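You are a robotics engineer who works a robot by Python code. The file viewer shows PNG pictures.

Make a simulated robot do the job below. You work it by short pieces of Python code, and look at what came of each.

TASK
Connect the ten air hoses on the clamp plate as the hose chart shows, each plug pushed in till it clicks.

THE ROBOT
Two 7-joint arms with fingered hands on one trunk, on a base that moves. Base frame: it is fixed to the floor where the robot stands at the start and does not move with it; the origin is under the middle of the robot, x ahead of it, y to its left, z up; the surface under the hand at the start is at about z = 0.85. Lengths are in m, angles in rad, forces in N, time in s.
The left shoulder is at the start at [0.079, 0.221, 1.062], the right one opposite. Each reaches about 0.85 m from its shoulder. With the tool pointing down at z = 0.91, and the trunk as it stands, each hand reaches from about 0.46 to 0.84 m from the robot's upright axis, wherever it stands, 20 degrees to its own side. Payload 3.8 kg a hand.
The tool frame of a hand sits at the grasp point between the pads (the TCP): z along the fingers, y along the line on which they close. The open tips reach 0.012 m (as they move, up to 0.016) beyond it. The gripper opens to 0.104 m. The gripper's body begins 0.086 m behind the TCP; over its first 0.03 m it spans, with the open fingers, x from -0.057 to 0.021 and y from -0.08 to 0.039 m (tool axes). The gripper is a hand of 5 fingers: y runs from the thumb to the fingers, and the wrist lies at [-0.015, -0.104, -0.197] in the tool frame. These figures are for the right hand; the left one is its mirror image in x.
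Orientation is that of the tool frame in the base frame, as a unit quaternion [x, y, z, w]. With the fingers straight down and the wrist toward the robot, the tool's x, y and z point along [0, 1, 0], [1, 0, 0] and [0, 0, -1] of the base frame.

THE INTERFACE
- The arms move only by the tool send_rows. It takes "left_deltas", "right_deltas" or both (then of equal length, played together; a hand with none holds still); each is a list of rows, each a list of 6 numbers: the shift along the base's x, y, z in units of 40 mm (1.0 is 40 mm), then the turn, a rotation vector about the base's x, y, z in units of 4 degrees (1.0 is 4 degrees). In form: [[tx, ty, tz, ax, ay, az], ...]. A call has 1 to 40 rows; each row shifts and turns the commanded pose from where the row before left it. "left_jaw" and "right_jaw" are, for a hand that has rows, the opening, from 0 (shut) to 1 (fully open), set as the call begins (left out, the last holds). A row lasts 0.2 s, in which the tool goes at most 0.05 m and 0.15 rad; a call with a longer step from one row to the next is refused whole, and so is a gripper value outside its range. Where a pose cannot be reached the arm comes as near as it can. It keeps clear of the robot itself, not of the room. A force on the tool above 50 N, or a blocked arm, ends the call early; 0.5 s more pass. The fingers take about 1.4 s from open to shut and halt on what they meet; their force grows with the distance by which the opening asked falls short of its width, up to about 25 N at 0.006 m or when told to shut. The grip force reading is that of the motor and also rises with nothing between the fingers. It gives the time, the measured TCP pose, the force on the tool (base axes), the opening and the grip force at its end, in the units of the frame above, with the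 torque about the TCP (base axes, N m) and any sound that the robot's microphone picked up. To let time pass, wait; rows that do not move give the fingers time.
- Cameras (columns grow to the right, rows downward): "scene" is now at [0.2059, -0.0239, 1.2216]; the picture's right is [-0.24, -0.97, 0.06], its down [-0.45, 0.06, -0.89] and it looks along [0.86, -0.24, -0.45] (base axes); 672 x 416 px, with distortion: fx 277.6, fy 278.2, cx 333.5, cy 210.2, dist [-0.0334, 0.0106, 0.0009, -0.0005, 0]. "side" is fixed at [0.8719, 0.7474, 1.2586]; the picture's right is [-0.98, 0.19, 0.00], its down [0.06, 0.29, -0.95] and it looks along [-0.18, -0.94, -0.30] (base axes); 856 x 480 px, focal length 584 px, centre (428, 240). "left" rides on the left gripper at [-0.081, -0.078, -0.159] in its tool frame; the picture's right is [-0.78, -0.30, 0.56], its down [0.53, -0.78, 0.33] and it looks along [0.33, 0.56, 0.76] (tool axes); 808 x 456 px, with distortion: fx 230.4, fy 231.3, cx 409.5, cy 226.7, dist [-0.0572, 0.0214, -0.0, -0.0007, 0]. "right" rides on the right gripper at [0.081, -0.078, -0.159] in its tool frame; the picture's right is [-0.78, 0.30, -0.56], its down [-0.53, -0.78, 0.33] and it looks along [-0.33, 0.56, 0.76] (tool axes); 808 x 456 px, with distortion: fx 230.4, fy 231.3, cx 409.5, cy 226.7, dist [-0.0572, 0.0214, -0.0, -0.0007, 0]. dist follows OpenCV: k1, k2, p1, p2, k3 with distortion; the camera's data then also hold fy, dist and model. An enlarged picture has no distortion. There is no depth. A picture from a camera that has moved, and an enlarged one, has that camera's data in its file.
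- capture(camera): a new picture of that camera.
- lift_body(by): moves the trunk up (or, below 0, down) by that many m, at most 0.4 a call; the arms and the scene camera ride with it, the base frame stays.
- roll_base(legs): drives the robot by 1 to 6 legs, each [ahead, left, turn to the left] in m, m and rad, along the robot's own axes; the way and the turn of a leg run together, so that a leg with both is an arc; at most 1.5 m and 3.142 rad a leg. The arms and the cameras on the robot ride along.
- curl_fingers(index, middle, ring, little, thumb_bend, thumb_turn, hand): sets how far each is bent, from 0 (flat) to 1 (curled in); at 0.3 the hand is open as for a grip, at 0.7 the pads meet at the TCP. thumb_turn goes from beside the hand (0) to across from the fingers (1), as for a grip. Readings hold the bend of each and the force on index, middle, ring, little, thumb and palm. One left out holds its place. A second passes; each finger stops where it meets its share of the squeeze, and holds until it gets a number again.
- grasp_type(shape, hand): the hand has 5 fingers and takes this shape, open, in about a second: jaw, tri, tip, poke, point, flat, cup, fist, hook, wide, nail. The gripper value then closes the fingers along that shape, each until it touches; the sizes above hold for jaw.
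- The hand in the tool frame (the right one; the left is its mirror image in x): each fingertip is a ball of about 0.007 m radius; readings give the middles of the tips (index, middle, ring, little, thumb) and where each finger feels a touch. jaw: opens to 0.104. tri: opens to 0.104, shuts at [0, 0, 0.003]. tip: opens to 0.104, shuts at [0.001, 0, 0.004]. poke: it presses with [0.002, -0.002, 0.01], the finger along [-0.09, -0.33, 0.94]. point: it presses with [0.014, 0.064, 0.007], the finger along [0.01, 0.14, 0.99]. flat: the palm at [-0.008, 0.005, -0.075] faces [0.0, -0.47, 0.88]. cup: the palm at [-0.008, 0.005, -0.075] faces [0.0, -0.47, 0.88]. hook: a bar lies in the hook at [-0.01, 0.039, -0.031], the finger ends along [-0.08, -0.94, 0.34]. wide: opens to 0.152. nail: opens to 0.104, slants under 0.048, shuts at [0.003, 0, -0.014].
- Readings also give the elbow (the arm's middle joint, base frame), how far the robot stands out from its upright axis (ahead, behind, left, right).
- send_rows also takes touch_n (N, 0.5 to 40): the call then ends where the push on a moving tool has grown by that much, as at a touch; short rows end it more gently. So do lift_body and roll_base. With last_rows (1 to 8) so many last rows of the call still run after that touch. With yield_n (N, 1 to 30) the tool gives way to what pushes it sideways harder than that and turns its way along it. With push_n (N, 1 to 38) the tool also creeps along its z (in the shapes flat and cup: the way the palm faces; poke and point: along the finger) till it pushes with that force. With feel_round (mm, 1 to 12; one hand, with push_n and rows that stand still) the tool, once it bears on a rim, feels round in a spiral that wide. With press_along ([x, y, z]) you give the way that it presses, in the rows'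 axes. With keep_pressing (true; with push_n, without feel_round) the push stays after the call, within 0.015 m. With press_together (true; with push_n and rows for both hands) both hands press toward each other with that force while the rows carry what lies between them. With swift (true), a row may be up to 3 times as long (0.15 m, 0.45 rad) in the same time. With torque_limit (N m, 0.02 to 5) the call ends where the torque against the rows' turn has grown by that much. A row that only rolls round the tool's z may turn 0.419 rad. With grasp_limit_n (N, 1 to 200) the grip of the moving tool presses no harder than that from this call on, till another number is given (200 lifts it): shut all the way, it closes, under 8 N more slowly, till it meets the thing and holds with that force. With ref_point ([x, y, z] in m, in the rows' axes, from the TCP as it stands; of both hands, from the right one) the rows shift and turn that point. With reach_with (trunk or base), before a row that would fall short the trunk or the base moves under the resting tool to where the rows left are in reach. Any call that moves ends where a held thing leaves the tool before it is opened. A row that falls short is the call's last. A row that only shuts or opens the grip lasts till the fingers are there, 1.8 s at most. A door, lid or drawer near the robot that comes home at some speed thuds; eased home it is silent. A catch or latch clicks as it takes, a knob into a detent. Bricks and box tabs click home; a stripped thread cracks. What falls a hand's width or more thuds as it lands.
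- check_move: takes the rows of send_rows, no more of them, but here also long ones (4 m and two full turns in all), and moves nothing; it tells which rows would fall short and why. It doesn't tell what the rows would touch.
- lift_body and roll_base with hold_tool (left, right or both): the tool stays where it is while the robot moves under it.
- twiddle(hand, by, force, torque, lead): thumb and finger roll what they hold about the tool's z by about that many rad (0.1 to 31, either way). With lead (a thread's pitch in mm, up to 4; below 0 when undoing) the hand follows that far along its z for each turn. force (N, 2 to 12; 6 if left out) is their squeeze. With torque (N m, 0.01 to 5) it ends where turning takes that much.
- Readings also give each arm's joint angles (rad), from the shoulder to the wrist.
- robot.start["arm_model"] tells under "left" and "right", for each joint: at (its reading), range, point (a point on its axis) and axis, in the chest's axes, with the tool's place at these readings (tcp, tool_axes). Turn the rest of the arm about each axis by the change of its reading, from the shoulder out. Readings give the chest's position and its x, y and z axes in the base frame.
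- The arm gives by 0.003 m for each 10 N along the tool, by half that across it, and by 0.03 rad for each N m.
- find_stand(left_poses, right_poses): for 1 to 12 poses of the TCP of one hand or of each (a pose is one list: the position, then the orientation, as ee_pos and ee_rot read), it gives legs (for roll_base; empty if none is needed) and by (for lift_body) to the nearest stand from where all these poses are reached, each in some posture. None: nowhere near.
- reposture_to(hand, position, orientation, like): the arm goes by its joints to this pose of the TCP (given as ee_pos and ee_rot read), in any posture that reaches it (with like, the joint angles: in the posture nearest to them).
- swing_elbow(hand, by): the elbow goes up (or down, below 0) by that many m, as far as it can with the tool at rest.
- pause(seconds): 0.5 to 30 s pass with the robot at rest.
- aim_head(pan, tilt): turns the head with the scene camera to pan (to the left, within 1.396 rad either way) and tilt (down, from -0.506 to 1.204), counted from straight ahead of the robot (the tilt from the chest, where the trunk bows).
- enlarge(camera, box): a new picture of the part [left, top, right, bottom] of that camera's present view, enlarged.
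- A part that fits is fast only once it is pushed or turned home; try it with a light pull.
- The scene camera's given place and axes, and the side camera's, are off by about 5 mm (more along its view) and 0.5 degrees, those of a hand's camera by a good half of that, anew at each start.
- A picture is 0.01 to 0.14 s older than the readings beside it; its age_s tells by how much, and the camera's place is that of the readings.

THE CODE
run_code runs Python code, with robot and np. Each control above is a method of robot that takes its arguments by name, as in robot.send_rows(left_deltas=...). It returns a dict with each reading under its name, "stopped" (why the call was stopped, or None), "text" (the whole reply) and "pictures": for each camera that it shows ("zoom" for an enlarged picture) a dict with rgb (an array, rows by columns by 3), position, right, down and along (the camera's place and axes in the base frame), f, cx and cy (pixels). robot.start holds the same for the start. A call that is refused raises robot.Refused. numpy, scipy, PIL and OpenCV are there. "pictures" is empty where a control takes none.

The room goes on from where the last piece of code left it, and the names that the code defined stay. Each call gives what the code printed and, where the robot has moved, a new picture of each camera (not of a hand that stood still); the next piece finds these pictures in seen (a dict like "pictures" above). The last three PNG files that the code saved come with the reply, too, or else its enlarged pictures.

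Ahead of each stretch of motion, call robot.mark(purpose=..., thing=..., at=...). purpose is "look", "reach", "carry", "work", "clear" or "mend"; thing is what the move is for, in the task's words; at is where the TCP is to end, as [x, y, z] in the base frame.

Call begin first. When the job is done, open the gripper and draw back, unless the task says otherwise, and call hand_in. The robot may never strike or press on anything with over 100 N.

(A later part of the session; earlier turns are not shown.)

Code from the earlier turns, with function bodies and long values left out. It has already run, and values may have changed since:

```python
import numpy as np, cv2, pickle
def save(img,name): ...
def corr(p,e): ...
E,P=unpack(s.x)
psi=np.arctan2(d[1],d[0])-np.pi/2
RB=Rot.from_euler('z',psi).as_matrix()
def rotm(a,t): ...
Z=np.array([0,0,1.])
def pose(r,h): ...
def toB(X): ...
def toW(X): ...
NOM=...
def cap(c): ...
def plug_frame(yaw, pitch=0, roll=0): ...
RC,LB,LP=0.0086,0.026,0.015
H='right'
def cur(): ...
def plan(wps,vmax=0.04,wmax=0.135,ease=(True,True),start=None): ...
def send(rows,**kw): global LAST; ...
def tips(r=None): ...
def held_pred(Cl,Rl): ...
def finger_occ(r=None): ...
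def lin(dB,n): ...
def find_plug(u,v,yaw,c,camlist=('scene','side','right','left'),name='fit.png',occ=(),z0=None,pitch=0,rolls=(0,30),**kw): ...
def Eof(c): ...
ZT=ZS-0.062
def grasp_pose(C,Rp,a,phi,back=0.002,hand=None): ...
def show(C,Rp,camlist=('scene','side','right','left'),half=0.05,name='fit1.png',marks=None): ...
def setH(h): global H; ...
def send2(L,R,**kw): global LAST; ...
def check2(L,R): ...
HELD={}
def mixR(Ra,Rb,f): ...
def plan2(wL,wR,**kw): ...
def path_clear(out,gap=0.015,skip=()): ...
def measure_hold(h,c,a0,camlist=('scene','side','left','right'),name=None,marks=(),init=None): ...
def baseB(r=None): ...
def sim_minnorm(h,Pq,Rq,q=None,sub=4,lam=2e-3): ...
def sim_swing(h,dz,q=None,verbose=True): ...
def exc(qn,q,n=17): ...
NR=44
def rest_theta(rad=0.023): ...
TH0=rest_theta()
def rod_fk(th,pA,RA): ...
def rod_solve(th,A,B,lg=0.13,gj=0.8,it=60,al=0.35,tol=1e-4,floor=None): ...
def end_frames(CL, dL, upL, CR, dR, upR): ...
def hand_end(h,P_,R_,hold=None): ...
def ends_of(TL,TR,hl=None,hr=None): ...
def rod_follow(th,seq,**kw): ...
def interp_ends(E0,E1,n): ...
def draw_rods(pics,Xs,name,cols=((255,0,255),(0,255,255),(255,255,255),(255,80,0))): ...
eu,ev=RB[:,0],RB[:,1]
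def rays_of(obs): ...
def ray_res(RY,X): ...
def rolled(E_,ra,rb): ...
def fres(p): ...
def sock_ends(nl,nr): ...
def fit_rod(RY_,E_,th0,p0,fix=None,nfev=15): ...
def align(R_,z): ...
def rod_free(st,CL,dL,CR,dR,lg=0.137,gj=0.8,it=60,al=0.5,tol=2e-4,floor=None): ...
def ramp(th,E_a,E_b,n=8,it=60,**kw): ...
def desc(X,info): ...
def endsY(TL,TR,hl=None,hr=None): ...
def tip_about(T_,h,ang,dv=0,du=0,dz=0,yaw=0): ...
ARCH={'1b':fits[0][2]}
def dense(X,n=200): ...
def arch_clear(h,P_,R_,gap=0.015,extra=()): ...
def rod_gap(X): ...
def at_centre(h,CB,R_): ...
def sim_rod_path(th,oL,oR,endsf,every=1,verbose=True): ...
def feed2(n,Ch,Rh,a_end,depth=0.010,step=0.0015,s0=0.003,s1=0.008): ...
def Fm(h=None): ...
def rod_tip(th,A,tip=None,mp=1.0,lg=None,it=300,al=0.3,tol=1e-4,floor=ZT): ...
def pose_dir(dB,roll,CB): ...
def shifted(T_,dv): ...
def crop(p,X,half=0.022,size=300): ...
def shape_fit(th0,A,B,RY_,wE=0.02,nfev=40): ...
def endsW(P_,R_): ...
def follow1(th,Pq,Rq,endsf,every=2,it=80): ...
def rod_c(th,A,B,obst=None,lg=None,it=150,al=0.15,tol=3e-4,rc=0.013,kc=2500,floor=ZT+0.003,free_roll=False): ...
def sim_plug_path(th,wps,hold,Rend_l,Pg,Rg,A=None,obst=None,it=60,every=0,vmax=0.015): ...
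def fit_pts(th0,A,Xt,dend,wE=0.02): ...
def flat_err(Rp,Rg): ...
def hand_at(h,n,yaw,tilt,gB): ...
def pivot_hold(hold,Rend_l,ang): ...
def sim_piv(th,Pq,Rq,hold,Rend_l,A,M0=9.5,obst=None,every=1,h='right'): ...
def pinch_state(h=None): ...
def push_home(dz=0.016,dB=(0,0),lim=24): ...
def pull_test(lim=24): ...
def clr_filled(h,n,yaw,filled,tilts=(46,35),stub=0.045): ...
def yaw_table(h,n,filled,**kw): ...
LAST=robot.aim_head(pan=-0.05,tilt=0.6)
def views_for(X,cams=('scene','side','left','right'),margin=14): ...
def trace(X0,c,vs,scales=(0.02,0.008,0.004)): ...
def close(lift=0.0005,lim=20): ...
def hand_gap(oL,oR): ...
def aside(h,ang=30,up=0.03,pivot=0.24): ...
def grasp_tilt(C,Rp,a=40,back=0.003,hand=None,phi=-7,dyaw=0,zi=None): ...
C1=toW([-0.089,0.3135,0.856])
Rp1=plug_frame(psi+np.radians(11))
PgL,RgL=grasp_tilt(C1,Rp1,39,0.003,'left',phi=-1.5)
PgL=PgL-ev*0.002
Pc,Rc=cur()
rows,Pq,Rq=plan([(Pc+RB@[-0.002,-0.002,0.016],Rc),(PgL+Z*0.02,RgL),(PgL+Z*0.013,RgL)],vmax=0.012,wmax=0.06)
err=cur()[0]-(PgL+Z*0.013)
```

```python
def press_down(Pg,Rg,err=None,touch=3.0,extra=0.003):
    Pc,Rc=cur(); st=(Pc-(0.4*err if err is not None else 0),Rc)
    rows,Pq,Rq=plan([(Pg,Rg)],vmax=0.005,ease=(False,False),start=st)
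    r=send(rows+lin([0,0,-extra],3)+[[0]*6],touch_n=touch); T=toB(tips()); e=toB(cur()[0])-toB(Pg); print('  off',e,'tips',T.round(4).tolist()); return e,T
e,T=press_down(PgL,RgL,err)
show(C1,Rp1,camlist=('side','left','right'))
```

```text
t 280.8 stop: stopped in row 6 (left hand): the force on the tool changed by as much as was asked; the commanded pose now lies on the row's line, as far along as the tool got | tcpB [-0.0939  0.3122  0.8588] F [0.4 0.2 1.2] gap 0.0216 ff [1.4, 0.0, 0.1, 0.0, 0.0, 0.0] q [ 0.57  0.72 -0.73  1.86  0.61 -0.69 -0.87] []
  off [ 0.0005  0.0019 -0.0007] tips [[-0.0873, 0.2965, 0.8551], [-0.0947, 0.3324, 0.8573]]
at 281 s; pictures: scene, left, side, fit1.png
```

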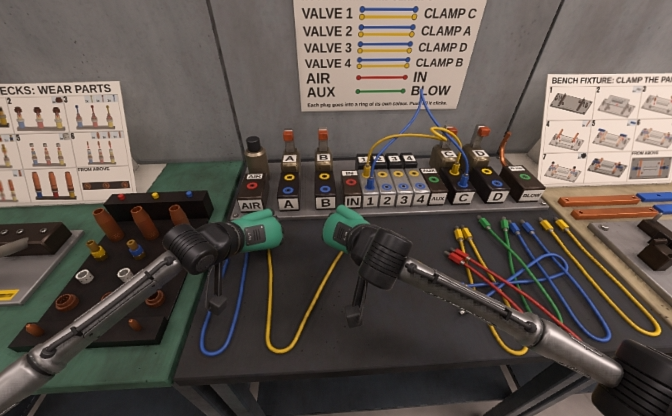

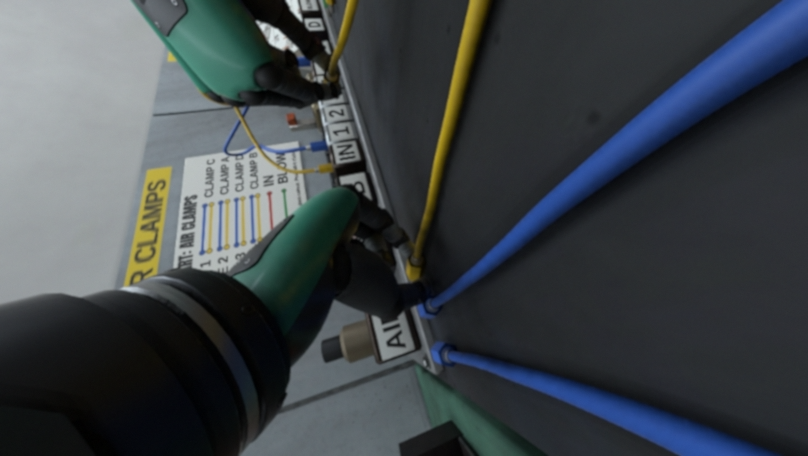

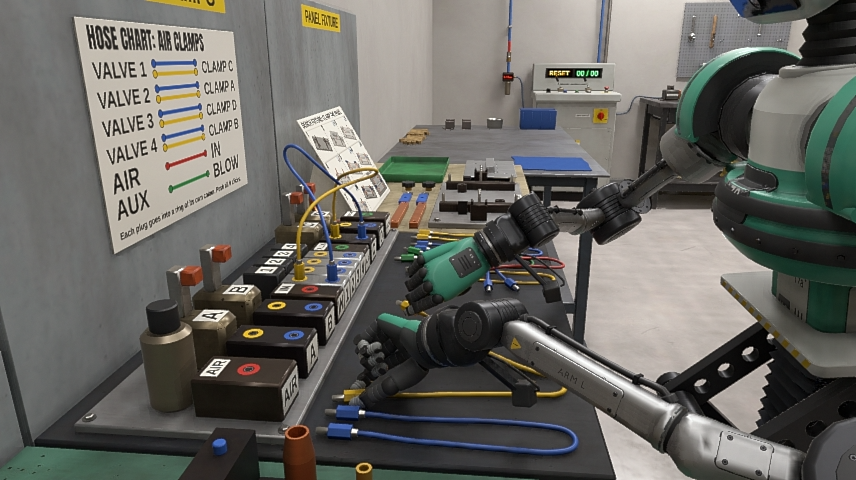

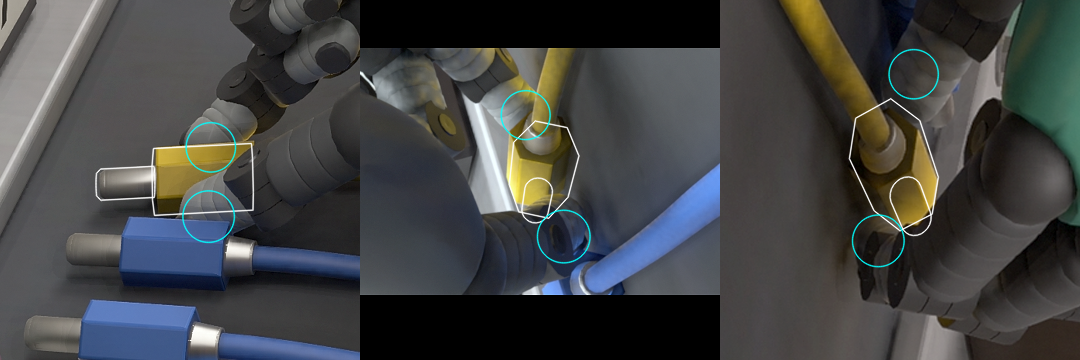

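```python
send(lin([0,-0.0005,-0.0008],1)+[[0]*6]*6,jaw=0.0,grasp_limit_n=22); pinch_state(); print(LAST['left_touch'],LAST['left_grip_force'])
ChL,RhL=measure_hold('left','y',39,camlist=('side','right','left'),init=(C1,Rp1)); print(HELD['left'][1].round(2))
```

```text
t 283.0 stop: None | tcpB [-0.095   0.3098  0.8597] F [0.4 0.2 2.9] gap 0.0126 ff [18.8, 0.0, 0.0, 0.0, 18.9, 0.0] q [ 0.57  0.72 -0.73  1.86  0.6  -0.69 -0.87] []
   left pinch: tips dx -0.0017 dy 0.0239 dz 0.0003 force 18.8 18.9
[[-0.0005, 0.0086, 0.0031], None, None, None, [-0.001, -0.0077, 0.0024]] 22.0
held: Cl [0.0007 0.0008 0.0057] a -38.6 side -0.6 axisB [ 0.9795  0.2016 -0.0016] tipB [-0.0626  0.3156  0.8567] grip at -0.0032 [48, 40, 28] [-0.   0.5  0.2  0.  -0.3 -0.2] 0.58
[[-0.17  0.76  0.62]
 [-0.98 -0.21 -0.01]
 [ 0.12 -0.61  0.78]]
at 283 s; pictures: scene, left, side, left.png
```

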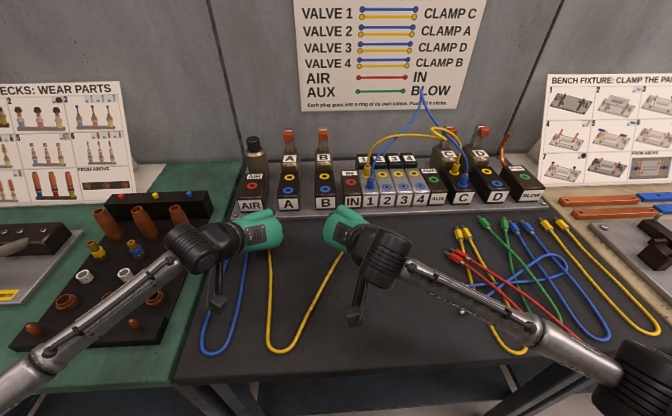

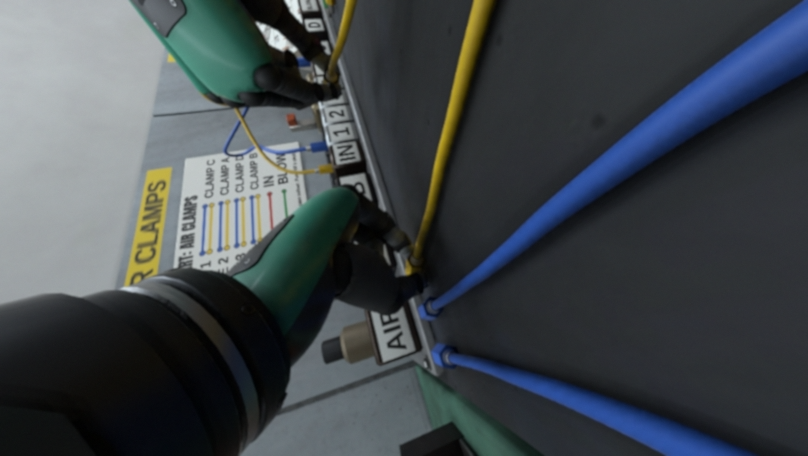

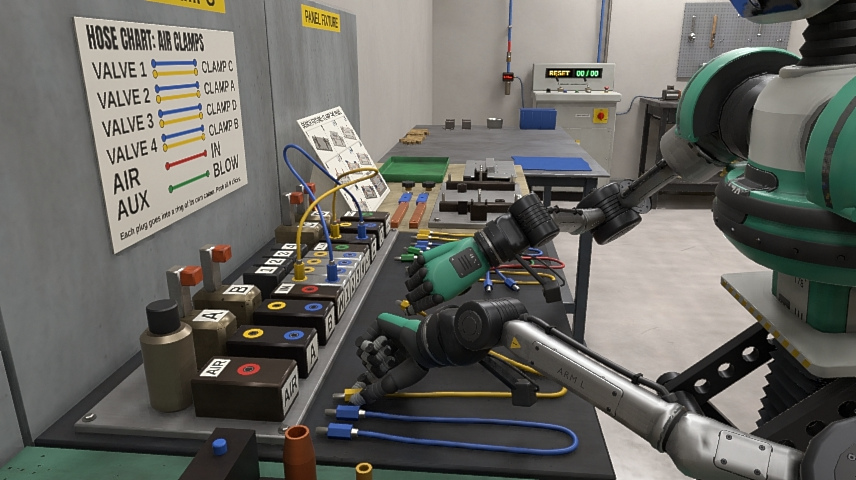

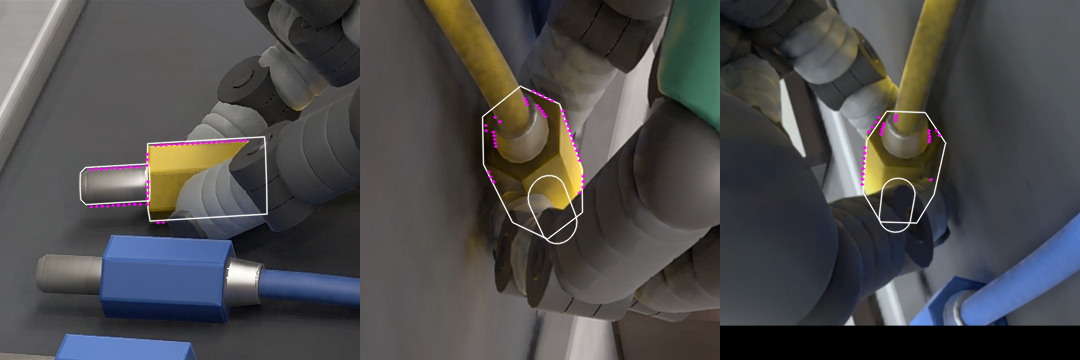

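```python
def sim2(th,oL,oR,holds=None,rolls=(0,0),obst=None,every=2,it=70):
    n=max(len(oL[1]),len(oR[1]))
    def at(o,i):
        f=(i+1)/n*len(o[1])-1; a=int(np.clip(np.floor(f),0,len(o[1])-1)); b=min(a+1,len(o[1])-1); k=np.clip(f-a,0,1)
        return o[1][a]*(1-k)+o[1][b]*k,mixR(o[2][a],o[2][b],k)
    for i in range(n):
        TL,TR=at(oL,i),at(oR,i); th,X,info=rod_c(th,*rolled(ends_of(TL,TR),*rolls),obst=obst,it=it if i<n-1 else 300,al=0.35,kc=3000)
        if every and (i%every==0 or i==n-1):
            own=[('own',X[6:-6])]
            print(i,toB(TL[0]).round(2),toB(TR[0]).round(2),'U',toB(X[NR//2]).round(2),'mL',(info['mA']@TL[1]).round(0),'mR',(info['mB']@TR[1]).round(0),arch_clear('left',*TL,extra=own),arch_clear('right',*TR,extra=own))
    return th,X
def start_rod(rolls=(0,0),flip=False):
    E_=rolled(ends_of(pose(LAST,'left'),pose(LAST,'right')),*rolls); M=(E_[0][0]+E_[1][0])/2; d=-E_[0][1][:,2]+E_[1][1][:,2]; d[2]=0; d/=np.linalg.norm(d); l=np.cross(Z,d)
    E0_=end_frames(M+d*LB/2+l*.023,d,Z,M+d*LB/2-l*.023,d,Z); th=TH0
    for A,B in interp_ends(E0_,E_,6): th,X,info=rod_c(th,A,B,it=80,al=0.35)
    return th
OB_=np.vstack(list(ARCH.values())); th0=start_rod()
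PL,RL=pose(LAST,'left'); PR,RR=pose(LAST,'right')
YL,YR=-25,-25
SL=hand_at('left','By',YL,38,[-0.17,0.035,0.085]); SR=hand_at('right','2y',YR,38,[-0.17,0.005,0.075])
HL=hand_at('left','By',YL,38,[-0.03,0.015,0.07]); HR=hand_at('right','2y',YR,43,[0,0.003,0.048]); MR=hand_at('right','2y',YR,40,[-0.06,-0.008,0.053])
wL=[(PL+RB@[-0.012,-0.01,0.04],RL),SL,HL]; wR=[(PR+RB@[0.005,0.0,0.025],RR),SR,MR,HR]
L,R,out=plan2(wL,wR,vmax=0.03,wmax=0.125); path_clear(out); check2(L,R); print(hand_gap(*out))
print(sim_minnorm('left',out[0][1],out[0][2])[::4].round(2)); print(sim_minnorm('right',out[1][1],out[1][2])[::4].round(2))
th1,X1=sim2(th0,out[0],out[1],obst=OB_)
draw_rods([corr(cap('scene'),E['scene']),corr(cap('side'),E['side'])],[X1],'a.png')
```

```text
left [(0.0493, 'plate', 'idxT')]
right [(0.0216, 'plug1y', 'thT')]
26 rows: ['every row is in reach']
0.05
[[ 0.57  0.73 -0.72  1.9   0.6  -0.72 -0.85]
 [ 0.54  0.62 -0.59  1.99  0.51 -0.91 -0.52]
 [ 0.51  0.41 -0.47  2.01  0.36 -1.11 -0.11]
 [ 0.52  0.19 -0.39  2.01  0.19 -1.3   0.27]
 [ 0.53 -0.03 -0.33  1.99  0.03 -1.44  0.64]
 [ 0.56 -0.2  -0.26  1.89 -0.09 -1.48  0.93]
 [ 0.85 -0.21 -0.17  1.36 -0.05 -1.23  0.92]]
[[ 0.73  0.59 -0.97  2.05  0.06 -1.18 -0.15]
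 [ 0.69  0.54 -0.79  2.06  0.15 -1.27  0.08]
 [ 0.61  0.5  -0.56  2.08  0.26 -1.33  0.35]
 [ 0.54  0.45 -0.33  2.08  0.36 -1.39  0.61]
 [ 0.49  0.34 -0.14  2.06  0.4  -1.45  0.88]
 [ 0.65  0.27 -0.12  1.69  0.43 -1.28  0.86]
 [ 0.89  0.18 -0.15  1.22  0.46 -1.05  0.77]]
0 [-0.1   0.31  0.87] [-0.14  0.12  0.91] U [-0.35  0.25  0.85] mL [ 1.  3. -1.] mR [1. 5. 1.] (0.042, 'own', 'th2') (0.047, 'own', 'idx2')
2 [-0.11  0.3   0.9 ] [-0.13  0.11  0.92] U [-0.35  0.23  0.84] mL [-0.  6. -0.] mR [3. 7. 3.] (0.046, 'own', 'th2') (0.051, 'own', 'th2')
4 [-0.11  0.29  0.92] [-0.13  0.11  0.93] U [-0.35  0.21  0.85] mL [-2.  7.  2.] mR [5. 9. 6.] (0.046, 'own', 'th2') (0.049, 'own', 'th1')
6 [-0.11  0.28  0.93] [-0.13  0.1   0.94] U [-0.33  0.2   0.85] mL [-4.  9.  4.] mR [ 7. 10.  8.] (0.046, 'own', 'th2') (0.048, 'own', 'th1')
8 [-0.11  0.27  0.94] [-0.13  0.08  0.95] U [-0.34  0.18  0.89] mL [-6.  8.  6.] mR [ 8.  9. 10.] (0.043, 'own', 'th2') (0.045, 'own', 'th1')
10 [-0.11  0.26  0.96] [-0.13  0.07  0.96] U [-0.34  0.16  0.94] mL [-6.  7.  7.] mR [ 9.  7. 11.] (0.039, 'own', 'th2') (0.04, 'own', 'th1')
12 [-0.11  0.24  0.97] [-0.13  0.05  0.97] U [-0.34  0.15  1.  ] mL [-6.  5.  8.] mR [ 8.  4. 12.] (0.035, 'own', 'th2') (0.037, 'own', 'th2')
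14 [-0.11  0.23  0.98] [-0.12  0.04  0.98] U [-0.32  0.13  1.07] mL [-5.  4.  9.] mR [ 7.  2. 12.] (0.033, 'own', 'th2') (0.034, 'own', 'th2')
16 [-0.12  0.22  0.99] [-0.12  0.03  0.99] U [-0.29  0.11  1.13] mL [-3.  4.  8.] mR [ 5.  1. 11.] (0.034, 'own', 'th2') (0.034, 'own', 'th2')
18 [-0.12  0.21  1.  ] [-0.11  0.02  0.99] U [-0.25  0.09  1.18] mL [-2.  5.  8.] mR [ 2.  2. 10.] (0.038, 'own', 'th2') (0.028, 'own', 'camE')
20 [-0.1  0.2  1. ] [-0.06  0.01  0.98] U [-0.18  0.06  1.18] mL [-0.  7.  7.] mR [2. 1. 9.] (0.043, 'own', 'th2') (-0.003, '1y', 'palmT')
22 [-0.04  0.19  0.99] [-0.    0.01  0.97] U [-0.12  0.05  1.18] mL [-0.  7.  7.] mR [1. 1. 9.] (0.043, 'own', 'th2') (-0.014, '1y', 'palmT')
24 [0.01 0.19 0.99] [0.04 0.02 0.96] U [-0.08  0.06  1.17] mL [-1.  6.  8.] mR [2. 1. 9.] (0.041, 'own', 'th2') (-0.024, '1y', 'palm0')
25 [0.02 0.19 0.98] [0.05 0.02 0.96] U [-0.06  0.06  1.18] mL [0. 6. 7.] mR [0. 1. 8.] (0.042, 'own', 'th2') (-0.032, '1y', 'wrist0')
at 283 s; pictures: scene, side, a.png
```

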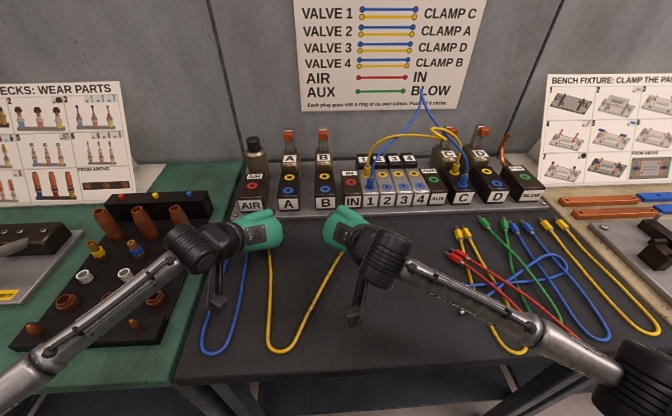

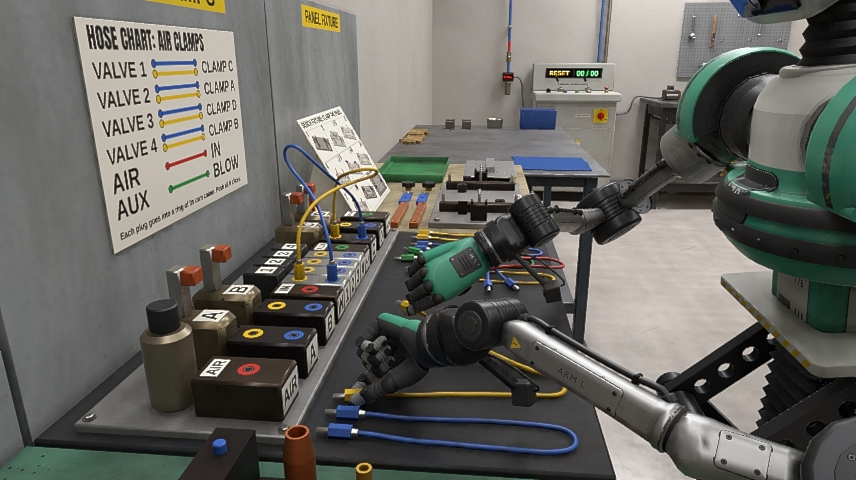

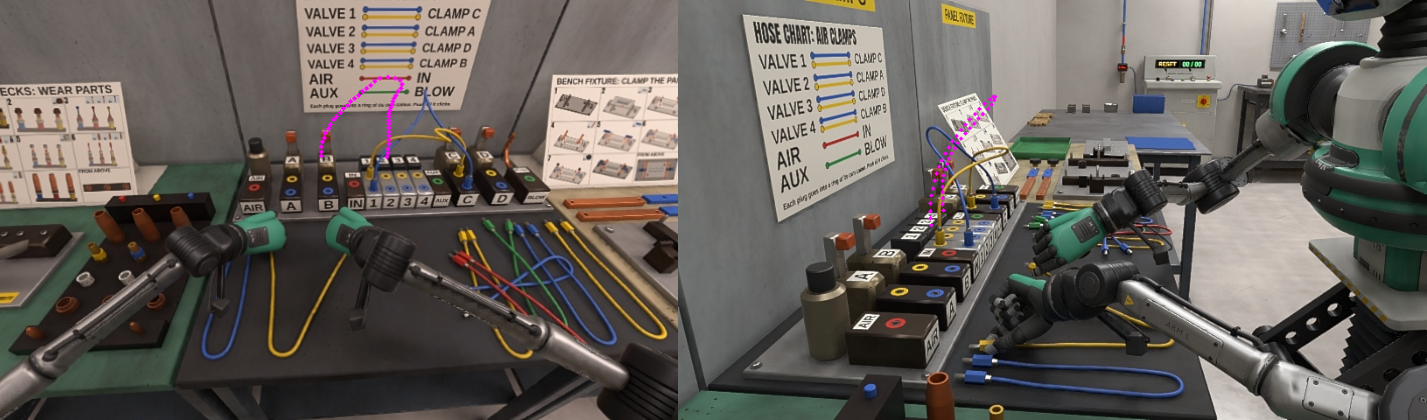

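```python
import inspect
names=['setH','cur','pose','tips','plan','plan2','pad','lin','send','send2','check','check2','path_clear','clearance','hand_gap','arch_clear','roll_to','baseB','zoom','cap','corr','Eof','view','crop','top_hi','tri','hose_pts','find_plug','measure_hold','held_pred','in_hand','finger_occ','show','gap_view','grasp_pose','grasp_table','grasp_tilt','press_down','descend','close','pinch_state','aside','a_of','ins_R','over','hand_at','at_centre','to_mouth','feed2','push_home','pull_test','Fm','mixR','ikw','sim_minnorm','sim_swing','yaw_table','start_rod','sim2','rod_c','ends_of','rolled','desc','draw_rods','views_for','trace']
print(LAST['text'])
for c in ('scene','side'):
    save(cap(c)['rgb'],c+'.png')
```

```text
t: 283.0
left_ee_pos: [0.8367, 0.1058, 0.8597]
left_ee_rot: [0.9, -0.047, 0.433, 0.009]
left_wrist_force: [0.0, 1.4, 3.1]
left_mean force: [0.48, 0.04, 2.89]
left_ft_torque: [-0.03, -0.01, -0.03]
left_finger_gap: 0.0126
left_grip_force: 22.0
left_shape: tip
left_bend: [0.66, 1.0, 1.0, 1.0, 0.65, 1.0]
left_finger forces: [18.8, 0.0, 0.0, 0.0, 18.9, 0.0]
left_fingertips: [[-0.0017, 0.0119, 0.0027], [0.0094, -0.0032, -0.0581], [0.0249, -0.0061, -0.0647], [0.0366, -0.0058, -0.07], [0.0, -0.012, 0.0024]]
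left_touch: [[-0.0005, 0.0086, 0.0031], -, -, -, [-0.001, -0.0077, 0.0024]]
left_joint angles: [0.571, 0.719, -0.73, 1.855, 0.6, -0.689, -0.869]
left_elbow: [0.5153, 0.4915, 0.9733]
right_ee_pos: [0.7383, -0.0675, 0.8923]
right_ee_rot: [0.372, 0.828, -0.172, 0.383]
right_wrist_force: [1.3, 0.9, 0.2]
right_mean force: [0.15, 0.26, -0.15]
right_ft_torque: [0.0, -0.01, 0.01]
right_finger_gap: 0.0079
right_grip_force: 10.1
right_shape: tip
right_bend: [0.67, 1.0, 1.0, 1.0, 0.66, 1.0]
right_finger forces: [8.7, 0.0, 0.1, 0.1, 8.7, 0.0]
right_fingertips: [[0.0013, 0.0089, 0.0037], [-0.0085, -0.0033, -0.0596], [-0.0251, -0.0041, -0.0657], [-0.0377, -0.0062, -0.0699], [0.0, -0.0122, 0.0018]]
right_touch: [[0.0002, 0.0078, 0.0038], -, -, -, [0.0009, -0.0061, 0.0036]]
right_joint angles: [0.705, 0.593, -0.986, 2.039, 0.028, -1.157, -0.136]
right_elbow: [0.3276, -0.254, 0.9743]
left joints allow a turn about the tool's z of: [2.618, -1.047]
trunk travel left (down, up): [-0.251, 0.205]
robot x, y, heading: [0.2436, 0.1541, -0.287]
stands out: [0.6, 0.323, 0.478, 0.434]
chest position: [0.2446, 0.1513, 1.1789]
chest axes: [[0.9531, -0.2812, -0.1117], [0.283, 0.9591, 0.0], [0.1072, -0.0316, 0.9937]]
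head pan, tilt: [-0.052, 0.599]
at 283 s; pictures: scene.png, side.png
```

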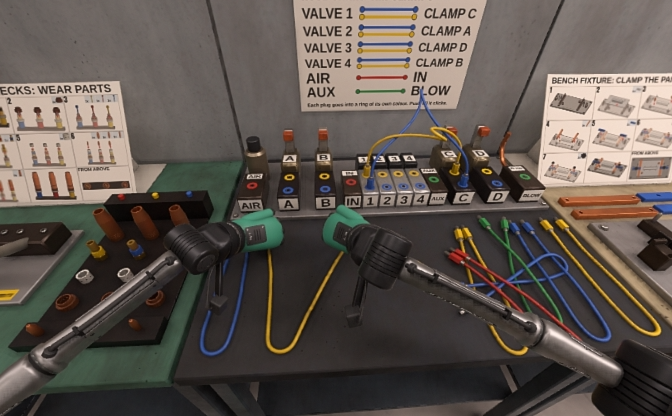

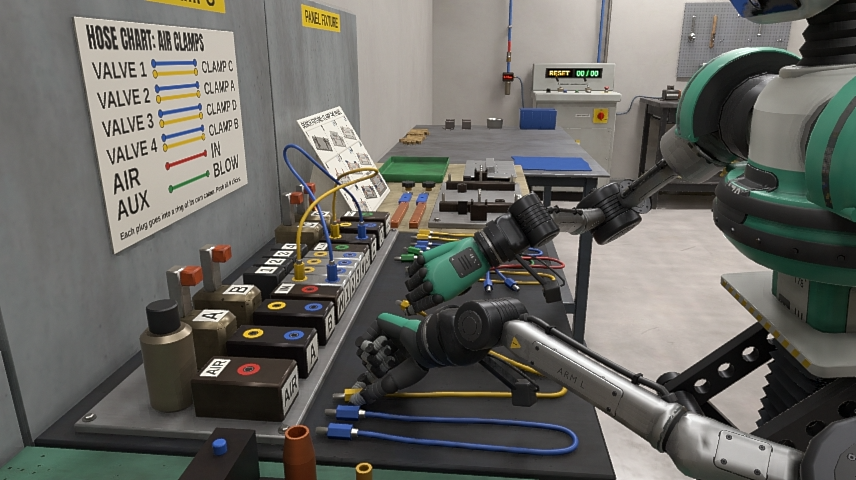

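```python
robot.mark(purpose='carry',thing='yellow hose for valve 2 - clamp A',at=[float(x) for x in HR[0]])
setH('right')
r=send([[0]*6]*2,jaw=0.0,grasp_limit_n=40); pinch_state('right'); pinch_state('left')
print(LAST['right_grip_force'],LAST['right_touch'])
```

```text
t 284.3 stop: None | tcpB [-0.1418  0.1169  0.8921] F [ 0.   0.3 -0.3] gap 0.0074 ff [9.3, 0.1, 0.0, 0.0, 9.2, 0.0] q [ 0.7   0.6  -0.98  2.04  0.03 -1.16 -0.14] []
   right pinch: tips dx 0.0030 dy 0.0212 dz 0.0027 force 9.3 9.2
   left pinch: tips dx -0.0017 dy 0.0239 dz 0.0003 force 18.8 18.8
11.5 [[0.0019, 0.0088, 0.003], None, None, None, [0.0008, -0.0059, 0.0032]]
at 284 s; pictures: scene, side
```

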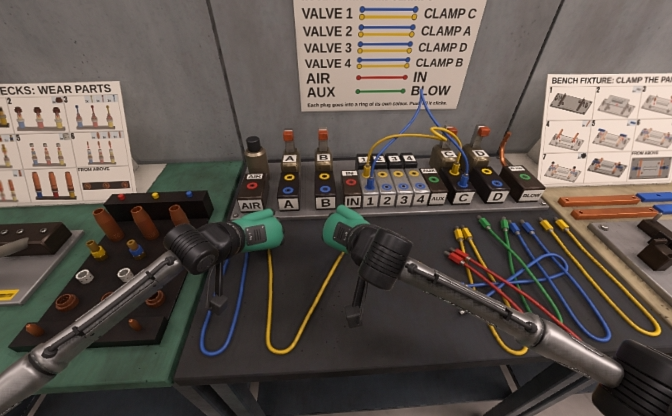

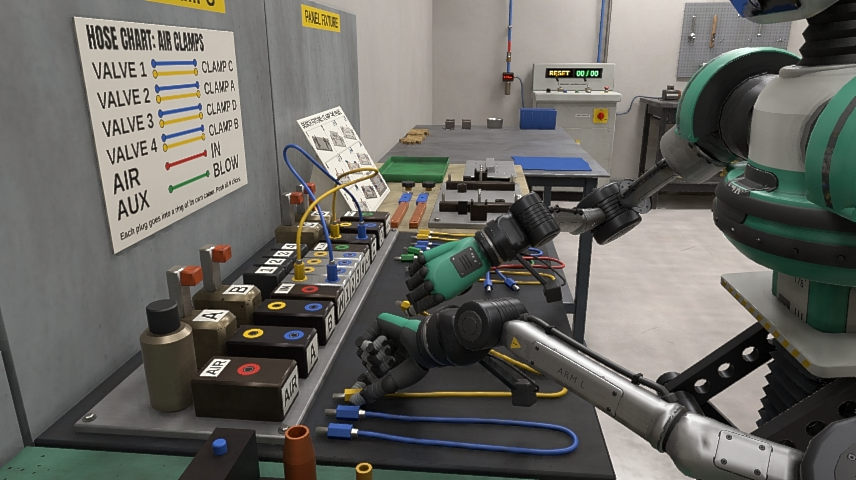

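```python
print(LAST['text'][-900:])
setH('right'); Cp,Rp_=held_pred(*HELD['right']); print(HELD['right'][0])
Ch,Rh=measure_hold('right','y',40,init=(Cp,Rp_))
print(np.array(LAST['right_fingertips'])[[0,4]])
z=cap('right'); save(z['rgb'],'r.png')
```

```text
ght_ft_torque: [0.01, 0.0, -0.01]
right_finger_gap: 0.0074
right_grip_force: 11.5
right_shape: tip
right_bend: [0.67, 1.0, 1.0, 1.0, 0.66, 1.0]
right_finger forces: [9.3, 0.1, 0.0, 0.0, 9.2, 0.0]
right_fingertips: [[0.0027, 0.0103, 0.0044], [-0.0085, -0.0033, -0.0596], [-0.0251, -0.0041, -0.0657], [-0.0377, -0.0062, -0.0699], [-0.0003, -0.0109, 0.0017]]
right_touch: [[0.0019, 0.0088, 0.003], -, -, -, [0.0008, -0.0059, 0.0032]]
right_joint angles: [0.703, 0.595, -0.984, 2.044, 0.028, -1.161, -0.136]
right_elbow: [0.3276, -0.254, 0.9743]
right joints allow a turn about the tool's z of: [2.094, -3.142]
trunk travel left (down, up): [-0.251, 0.205]
robot x, y, heading: [0.2436, 0.1541, -0.287]
stands out: [0.6, 0.323, 0.478, 0.435]
chest position: [0.2446, 0.1513, 1.1789]
chest axes: [[0.9531, -0.2812, -0.1117], [0.283, 0.9591, 0.0], [0.1072, -0.0316, 0.9937]]
head pan, tilt: [-0.052, 0.599]
[-0.0035  0.0006  0.0086]
Traceback (most recent call last):
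  File "code33", line 53, in view
    e=Eof(c); pic=corr(cap(c),e); d=np.linalg.norm(X-pic['position'])
  File "code33", line 51, in Eof
    def Eof(c): return E[c]+play(c,hand_err(c)[0]) if c in('right','left') else E[c]
                                   ~~~~~~~~^^^
  File "code33", line 44, in hand_err
    ob=[(n,{k:v for k,v in z.items() if k!='rgb'},uv) for n,z,uv,d in ring_check(c,verbose=False)]
                                                                      ~~~~~~~~~~^^^^^^^^^^^^^^^^^
  File "code32", line 7, in ring_check
    X=SOCK[n]; z=zoom_at(c,pic,X,6 if c in('scene','side') or np.linalg.norm(X-pic['position'])>0.25 else 4)
      ~~~~^^^
KeyError: 'setH'
at 285 s; pictures: 2352_zoom.png, 2354_zoom.png
```

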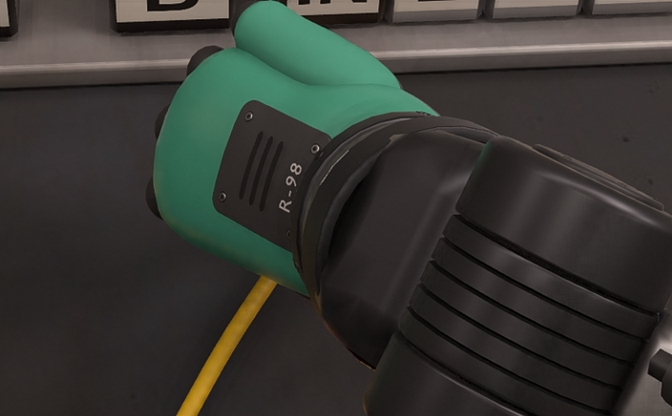

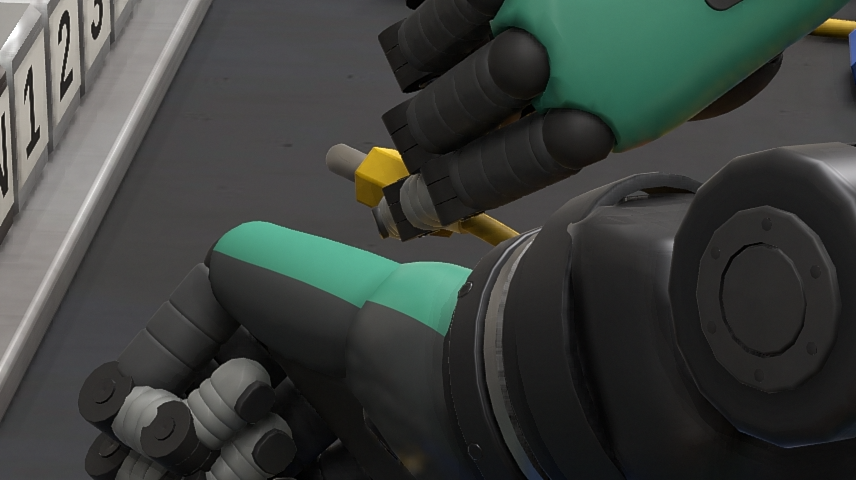

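```python
names=list(NOM)
setH('right'); Cp,Rp_=held_pred(*HELD['right']); print(HELD['right'][0])
Ch,Rh=measure_hold('right','y',40,init=(Cp,Rp_))
print(np.array(LAST['right_fingertips'])[[0,4]])
z=cap('right'); save(z['rgb'],'r.png')
T=tips(); print('tips in plug frame',((T-Ch)@Rh).round(4))
```

```text
[-0.0035  0.0006  0.0086]
held: Cl [-0.0034  0.0009  0.0076] a 44.6 side -4.0 axisB [ 0.8063 -0.587   0.0733] tipB [-0.112   0.097   0.8919] grip at -0.0066 [11, 28, 37, 35] [ 0.3  0.2  0.1  0.5  0.3 -0.1  1.1  0.2] 0.74
[[ 0.0027  0.0103  0.0044]
 [-0.0003 -0.0109  0.0017]]
tips in plug frame [[ 0.0074 -0.0055 -0.0072]
 [-0.0105  0.0065 -0.0055]]
at 285 s; pictures: right.png, r.png
```

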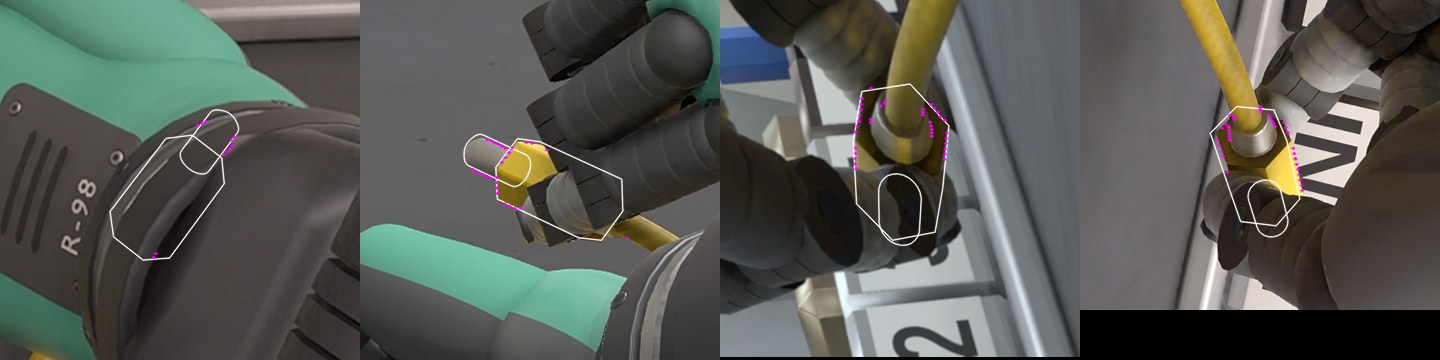

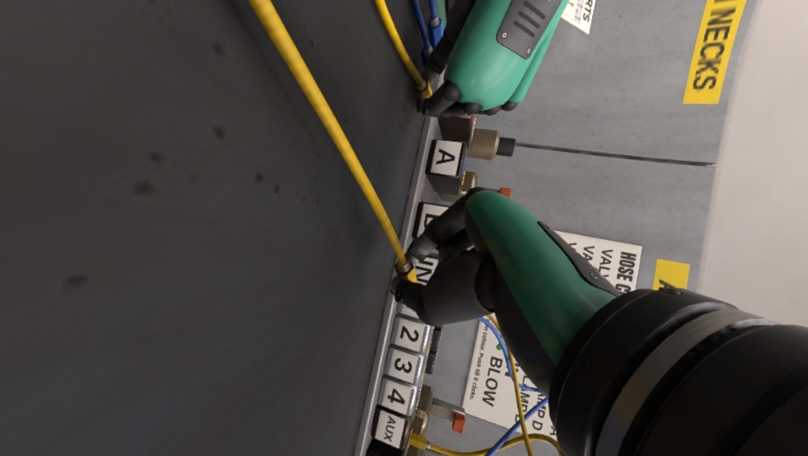

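```python
setH('right')
r=send([[0]*6]*2,jaw=0.0,grasp_limit_n=22); pinch_state('right')
print(LAST['right_grip_force'],LAST['right_touch'],np.array(LAST['right_fingertips'])[[0,4]])
```

```text
t 285.7 stop: None | tcpB [-0.1418  0.1169  0.8921] F [ 0.1 -0.  -0.6] gap 0.0074 ff [9.8, 0.1, 0.1, 0.0, 9.7, 0.1] q [ 0.7   0.6  -0.98  2.04  0.03 -1.16 -0.14] []
   right pinch: tips dx -0.0005 dy 0.0202 dz 0.0018 force 9.8 9.7
10.7 [[0.0008, 0.0089, 0.0042], None, None, None, [0.002, -0.0061, 0.0031]] [[ 0.0013  0.0095  0.0041]
 [ 0.0018 -0.0107  0.0023]]
at 286 s; pictures: scene, side
```

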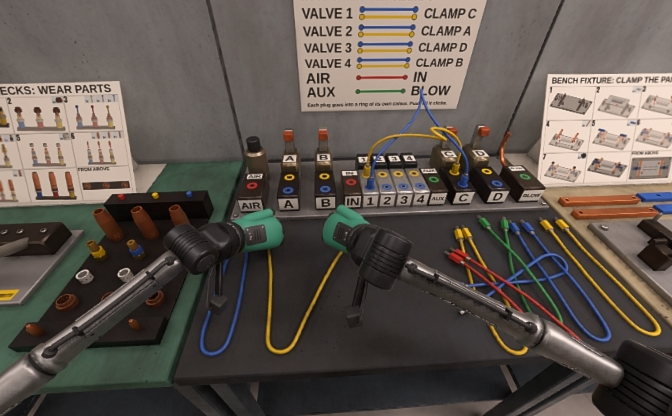

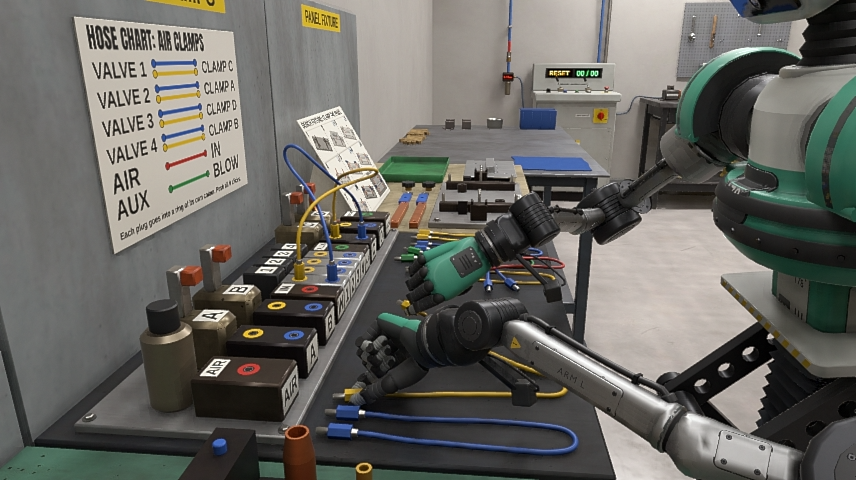

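```python
PL,RL=pose(LAST,'left'); PR,RR=pose(LAST,'right')
wL=[(PL+RB@[-0.012,-0.01,0.04],RL),SL,HL]; wR=[(PR+RB@[0.005,0,0.025],RR),SR,MR,HR]
L,R,out=plan2(wL,wR)
ok=check2(L,R); path_clear(out); print(hand_gap(*out))
print(toB(HL[0]),toB(HR[0]))
for i in range(0,len(out[1][1]),3): print(i,arch_clear('right',out[1][1][i],out[1][2][i]))
```

```text
24 rows: ['every row is in reach']
left [(0.0511, 'plate', 'idxT')]
right [(0.0216, 'plug1y', 'thT')]
0.047
[0.024  0.1892 0.9833] [0.0539 0.0216 0.9611]
0 (0.136, '1b', 'idxT')
3 (0.124, '1b', 'lit2')
6 (0.11, '1b', 'mid2')
9 (0.085, '1y', 'litE')
12 (0.06, '1y', 'ringE')
15 (0.041, '1y', 'idxE')
18 (-0.008, '1y', 'palm0')
21 (-0.032, '1y', 'wrist0')
at 286 s; pictures: scene, side
```

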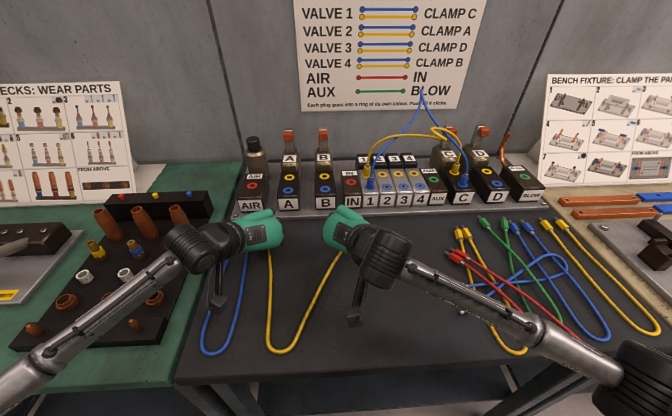

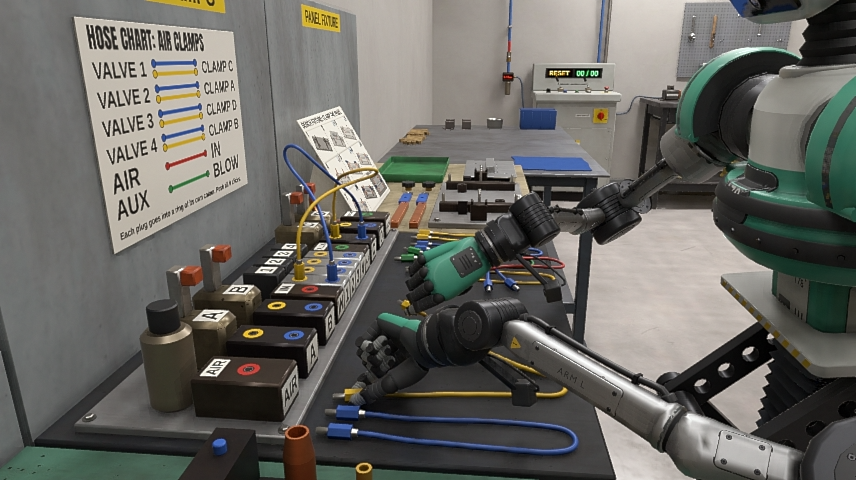

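```python
MR0=hand_at('right','2y',-25,39,[-0.12,-0.003,0.06]); ML0=hand_at('left','By',-25,38,[-0.12,0.03,0.08])
wL=[(PL+RB@[-0.012,-0.01,0.04],RL),SL,ML0]; wR=[(PR+RB@[0.005,0,0.025],RR),SR,MR0]
L,R,out=plan2(wL,wR)
if check2(L,R):
    path_clear(out); print(hand_gap(*out))
    robot.mark(purpose='carry',thing='yellow hose for valve 2 - clamp A',at=[float(x) for x in HR[0]])
    send2(L,R); pinch_state('left'); pinch_state('right')
```

```text
21 rows: ['every row is in reach']
left [(0.0513, 'plate', 'idxT')]
right [(0.0578, 'valves', 'idxT')]
0.047
t 290.5 stop: None []
   L [-0.0635  0.2051  0.9926] F [-1.2  0.4  0.2] gap 0.0137 ff [12.7, 0.1, 0.0, 0.0, 12.7, 0.0] q [ 0.81  0.24 -0.57  1.77  0.27 -1.37  1.33] elb [-0.43  0.46  0.97]
   R [-0.0685  0.018   0.974 ] F [-0.7 -0.  -0.5] gap 0.0078 ff [10.0, 0.0, 0.0, 0.0, 9.9, 0.1] q [ 0.57  0.28 -0.11  1.85  0.41 -1.36  0.9 ] elb [-0.49 -0.11  0.93]
   left pinch: tips dx -0.0010 dy 0.0243 dz 0.0017 force 12.7 12.7
   right pinch: tips dx 0.0037 dy 0.0203 dz 0.0023 force 10.0 9.9
at 291 s; pictures: scene, right, left, side
```

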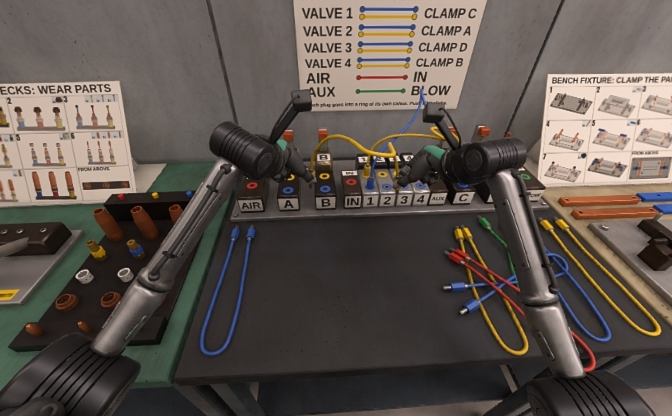

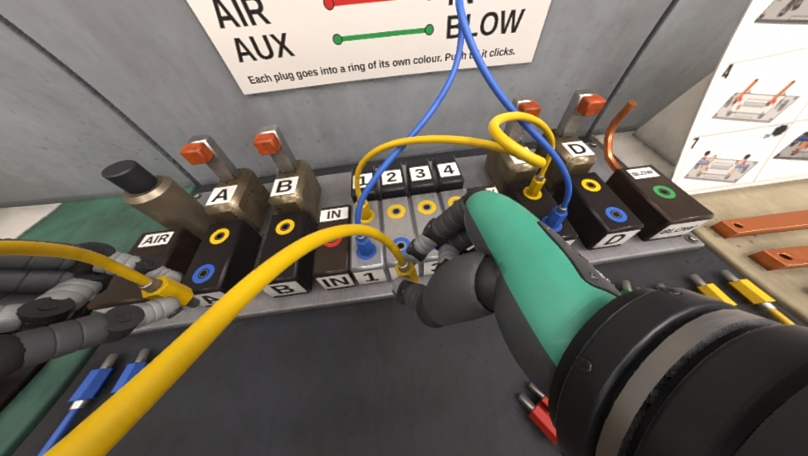

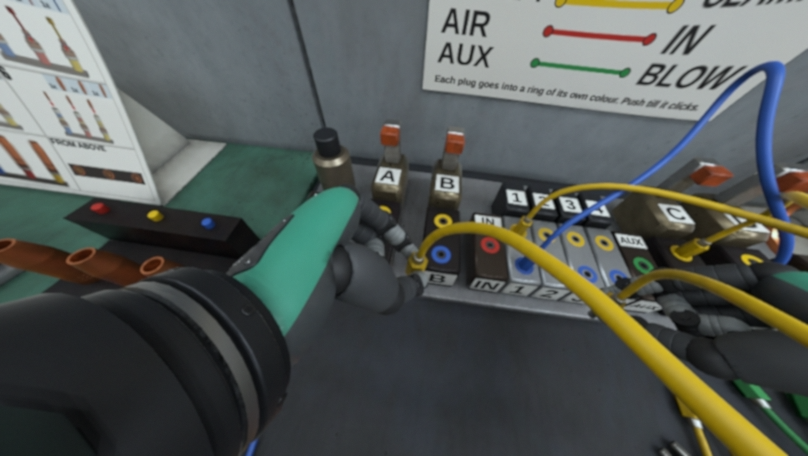

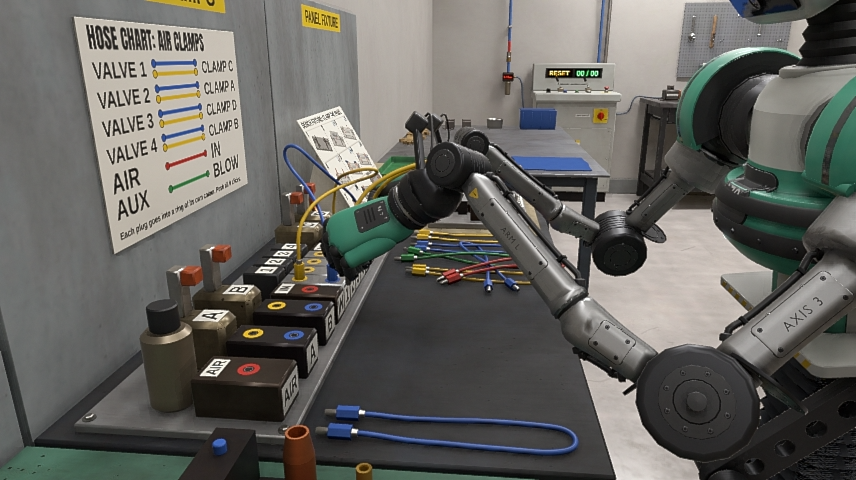

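```python
setH('right'); Ch,Rh=measure_hold('right','y',40,init=held_pred(*HELD['right']))
setH('left'); ChL,RhL=measure_hold('left','y',40,init=held_pred(*HELD['left']))
th=start_rod(); th,X,info=rod_c(th,*ends_of(pose(LAST,'left'),pose(LAST,'right')),it=300,al=0.35); print(desc(X,info))
pics=[corr(cap(c),Eof(c)) for c in ('scene','side','left','right')]
draw_rods(pics,[X],'rods.png')
```

```text
held: Cl [-0.0023  0.0036  0.0067] a 45.9 side -5.3 axisB [-0.1379 -0.0791 -0.9873] tipB [-0.0681  0.0164  0.9396] grip at -0.0049 [41, 0, 55, 32] [ 0.1 -0.4  0.  -0.   0.   0.1 -0.   0.2] 0.62
held: Cl [0.0004 0.0017 0.004 ] a -42.4 side 1.7 axisB [-0.0037  0.0788 -0.9969] tipB [-0.0612  0.206   0.9613] grip at -0.0013 [35, 17, 38, 45] [-0.1 -0.3  0.1 -0.   0.1  0.3 -0.  -0. ] 0.57
U [0.088 0.103 1.128] dir [ 0.1  1.  -0.1] zmax 1.128 mA [11.6  6.3  1.6] mB [10.  -4.6  1.2]
at 291 s; pictures: right.png, left.png, rods.png
```

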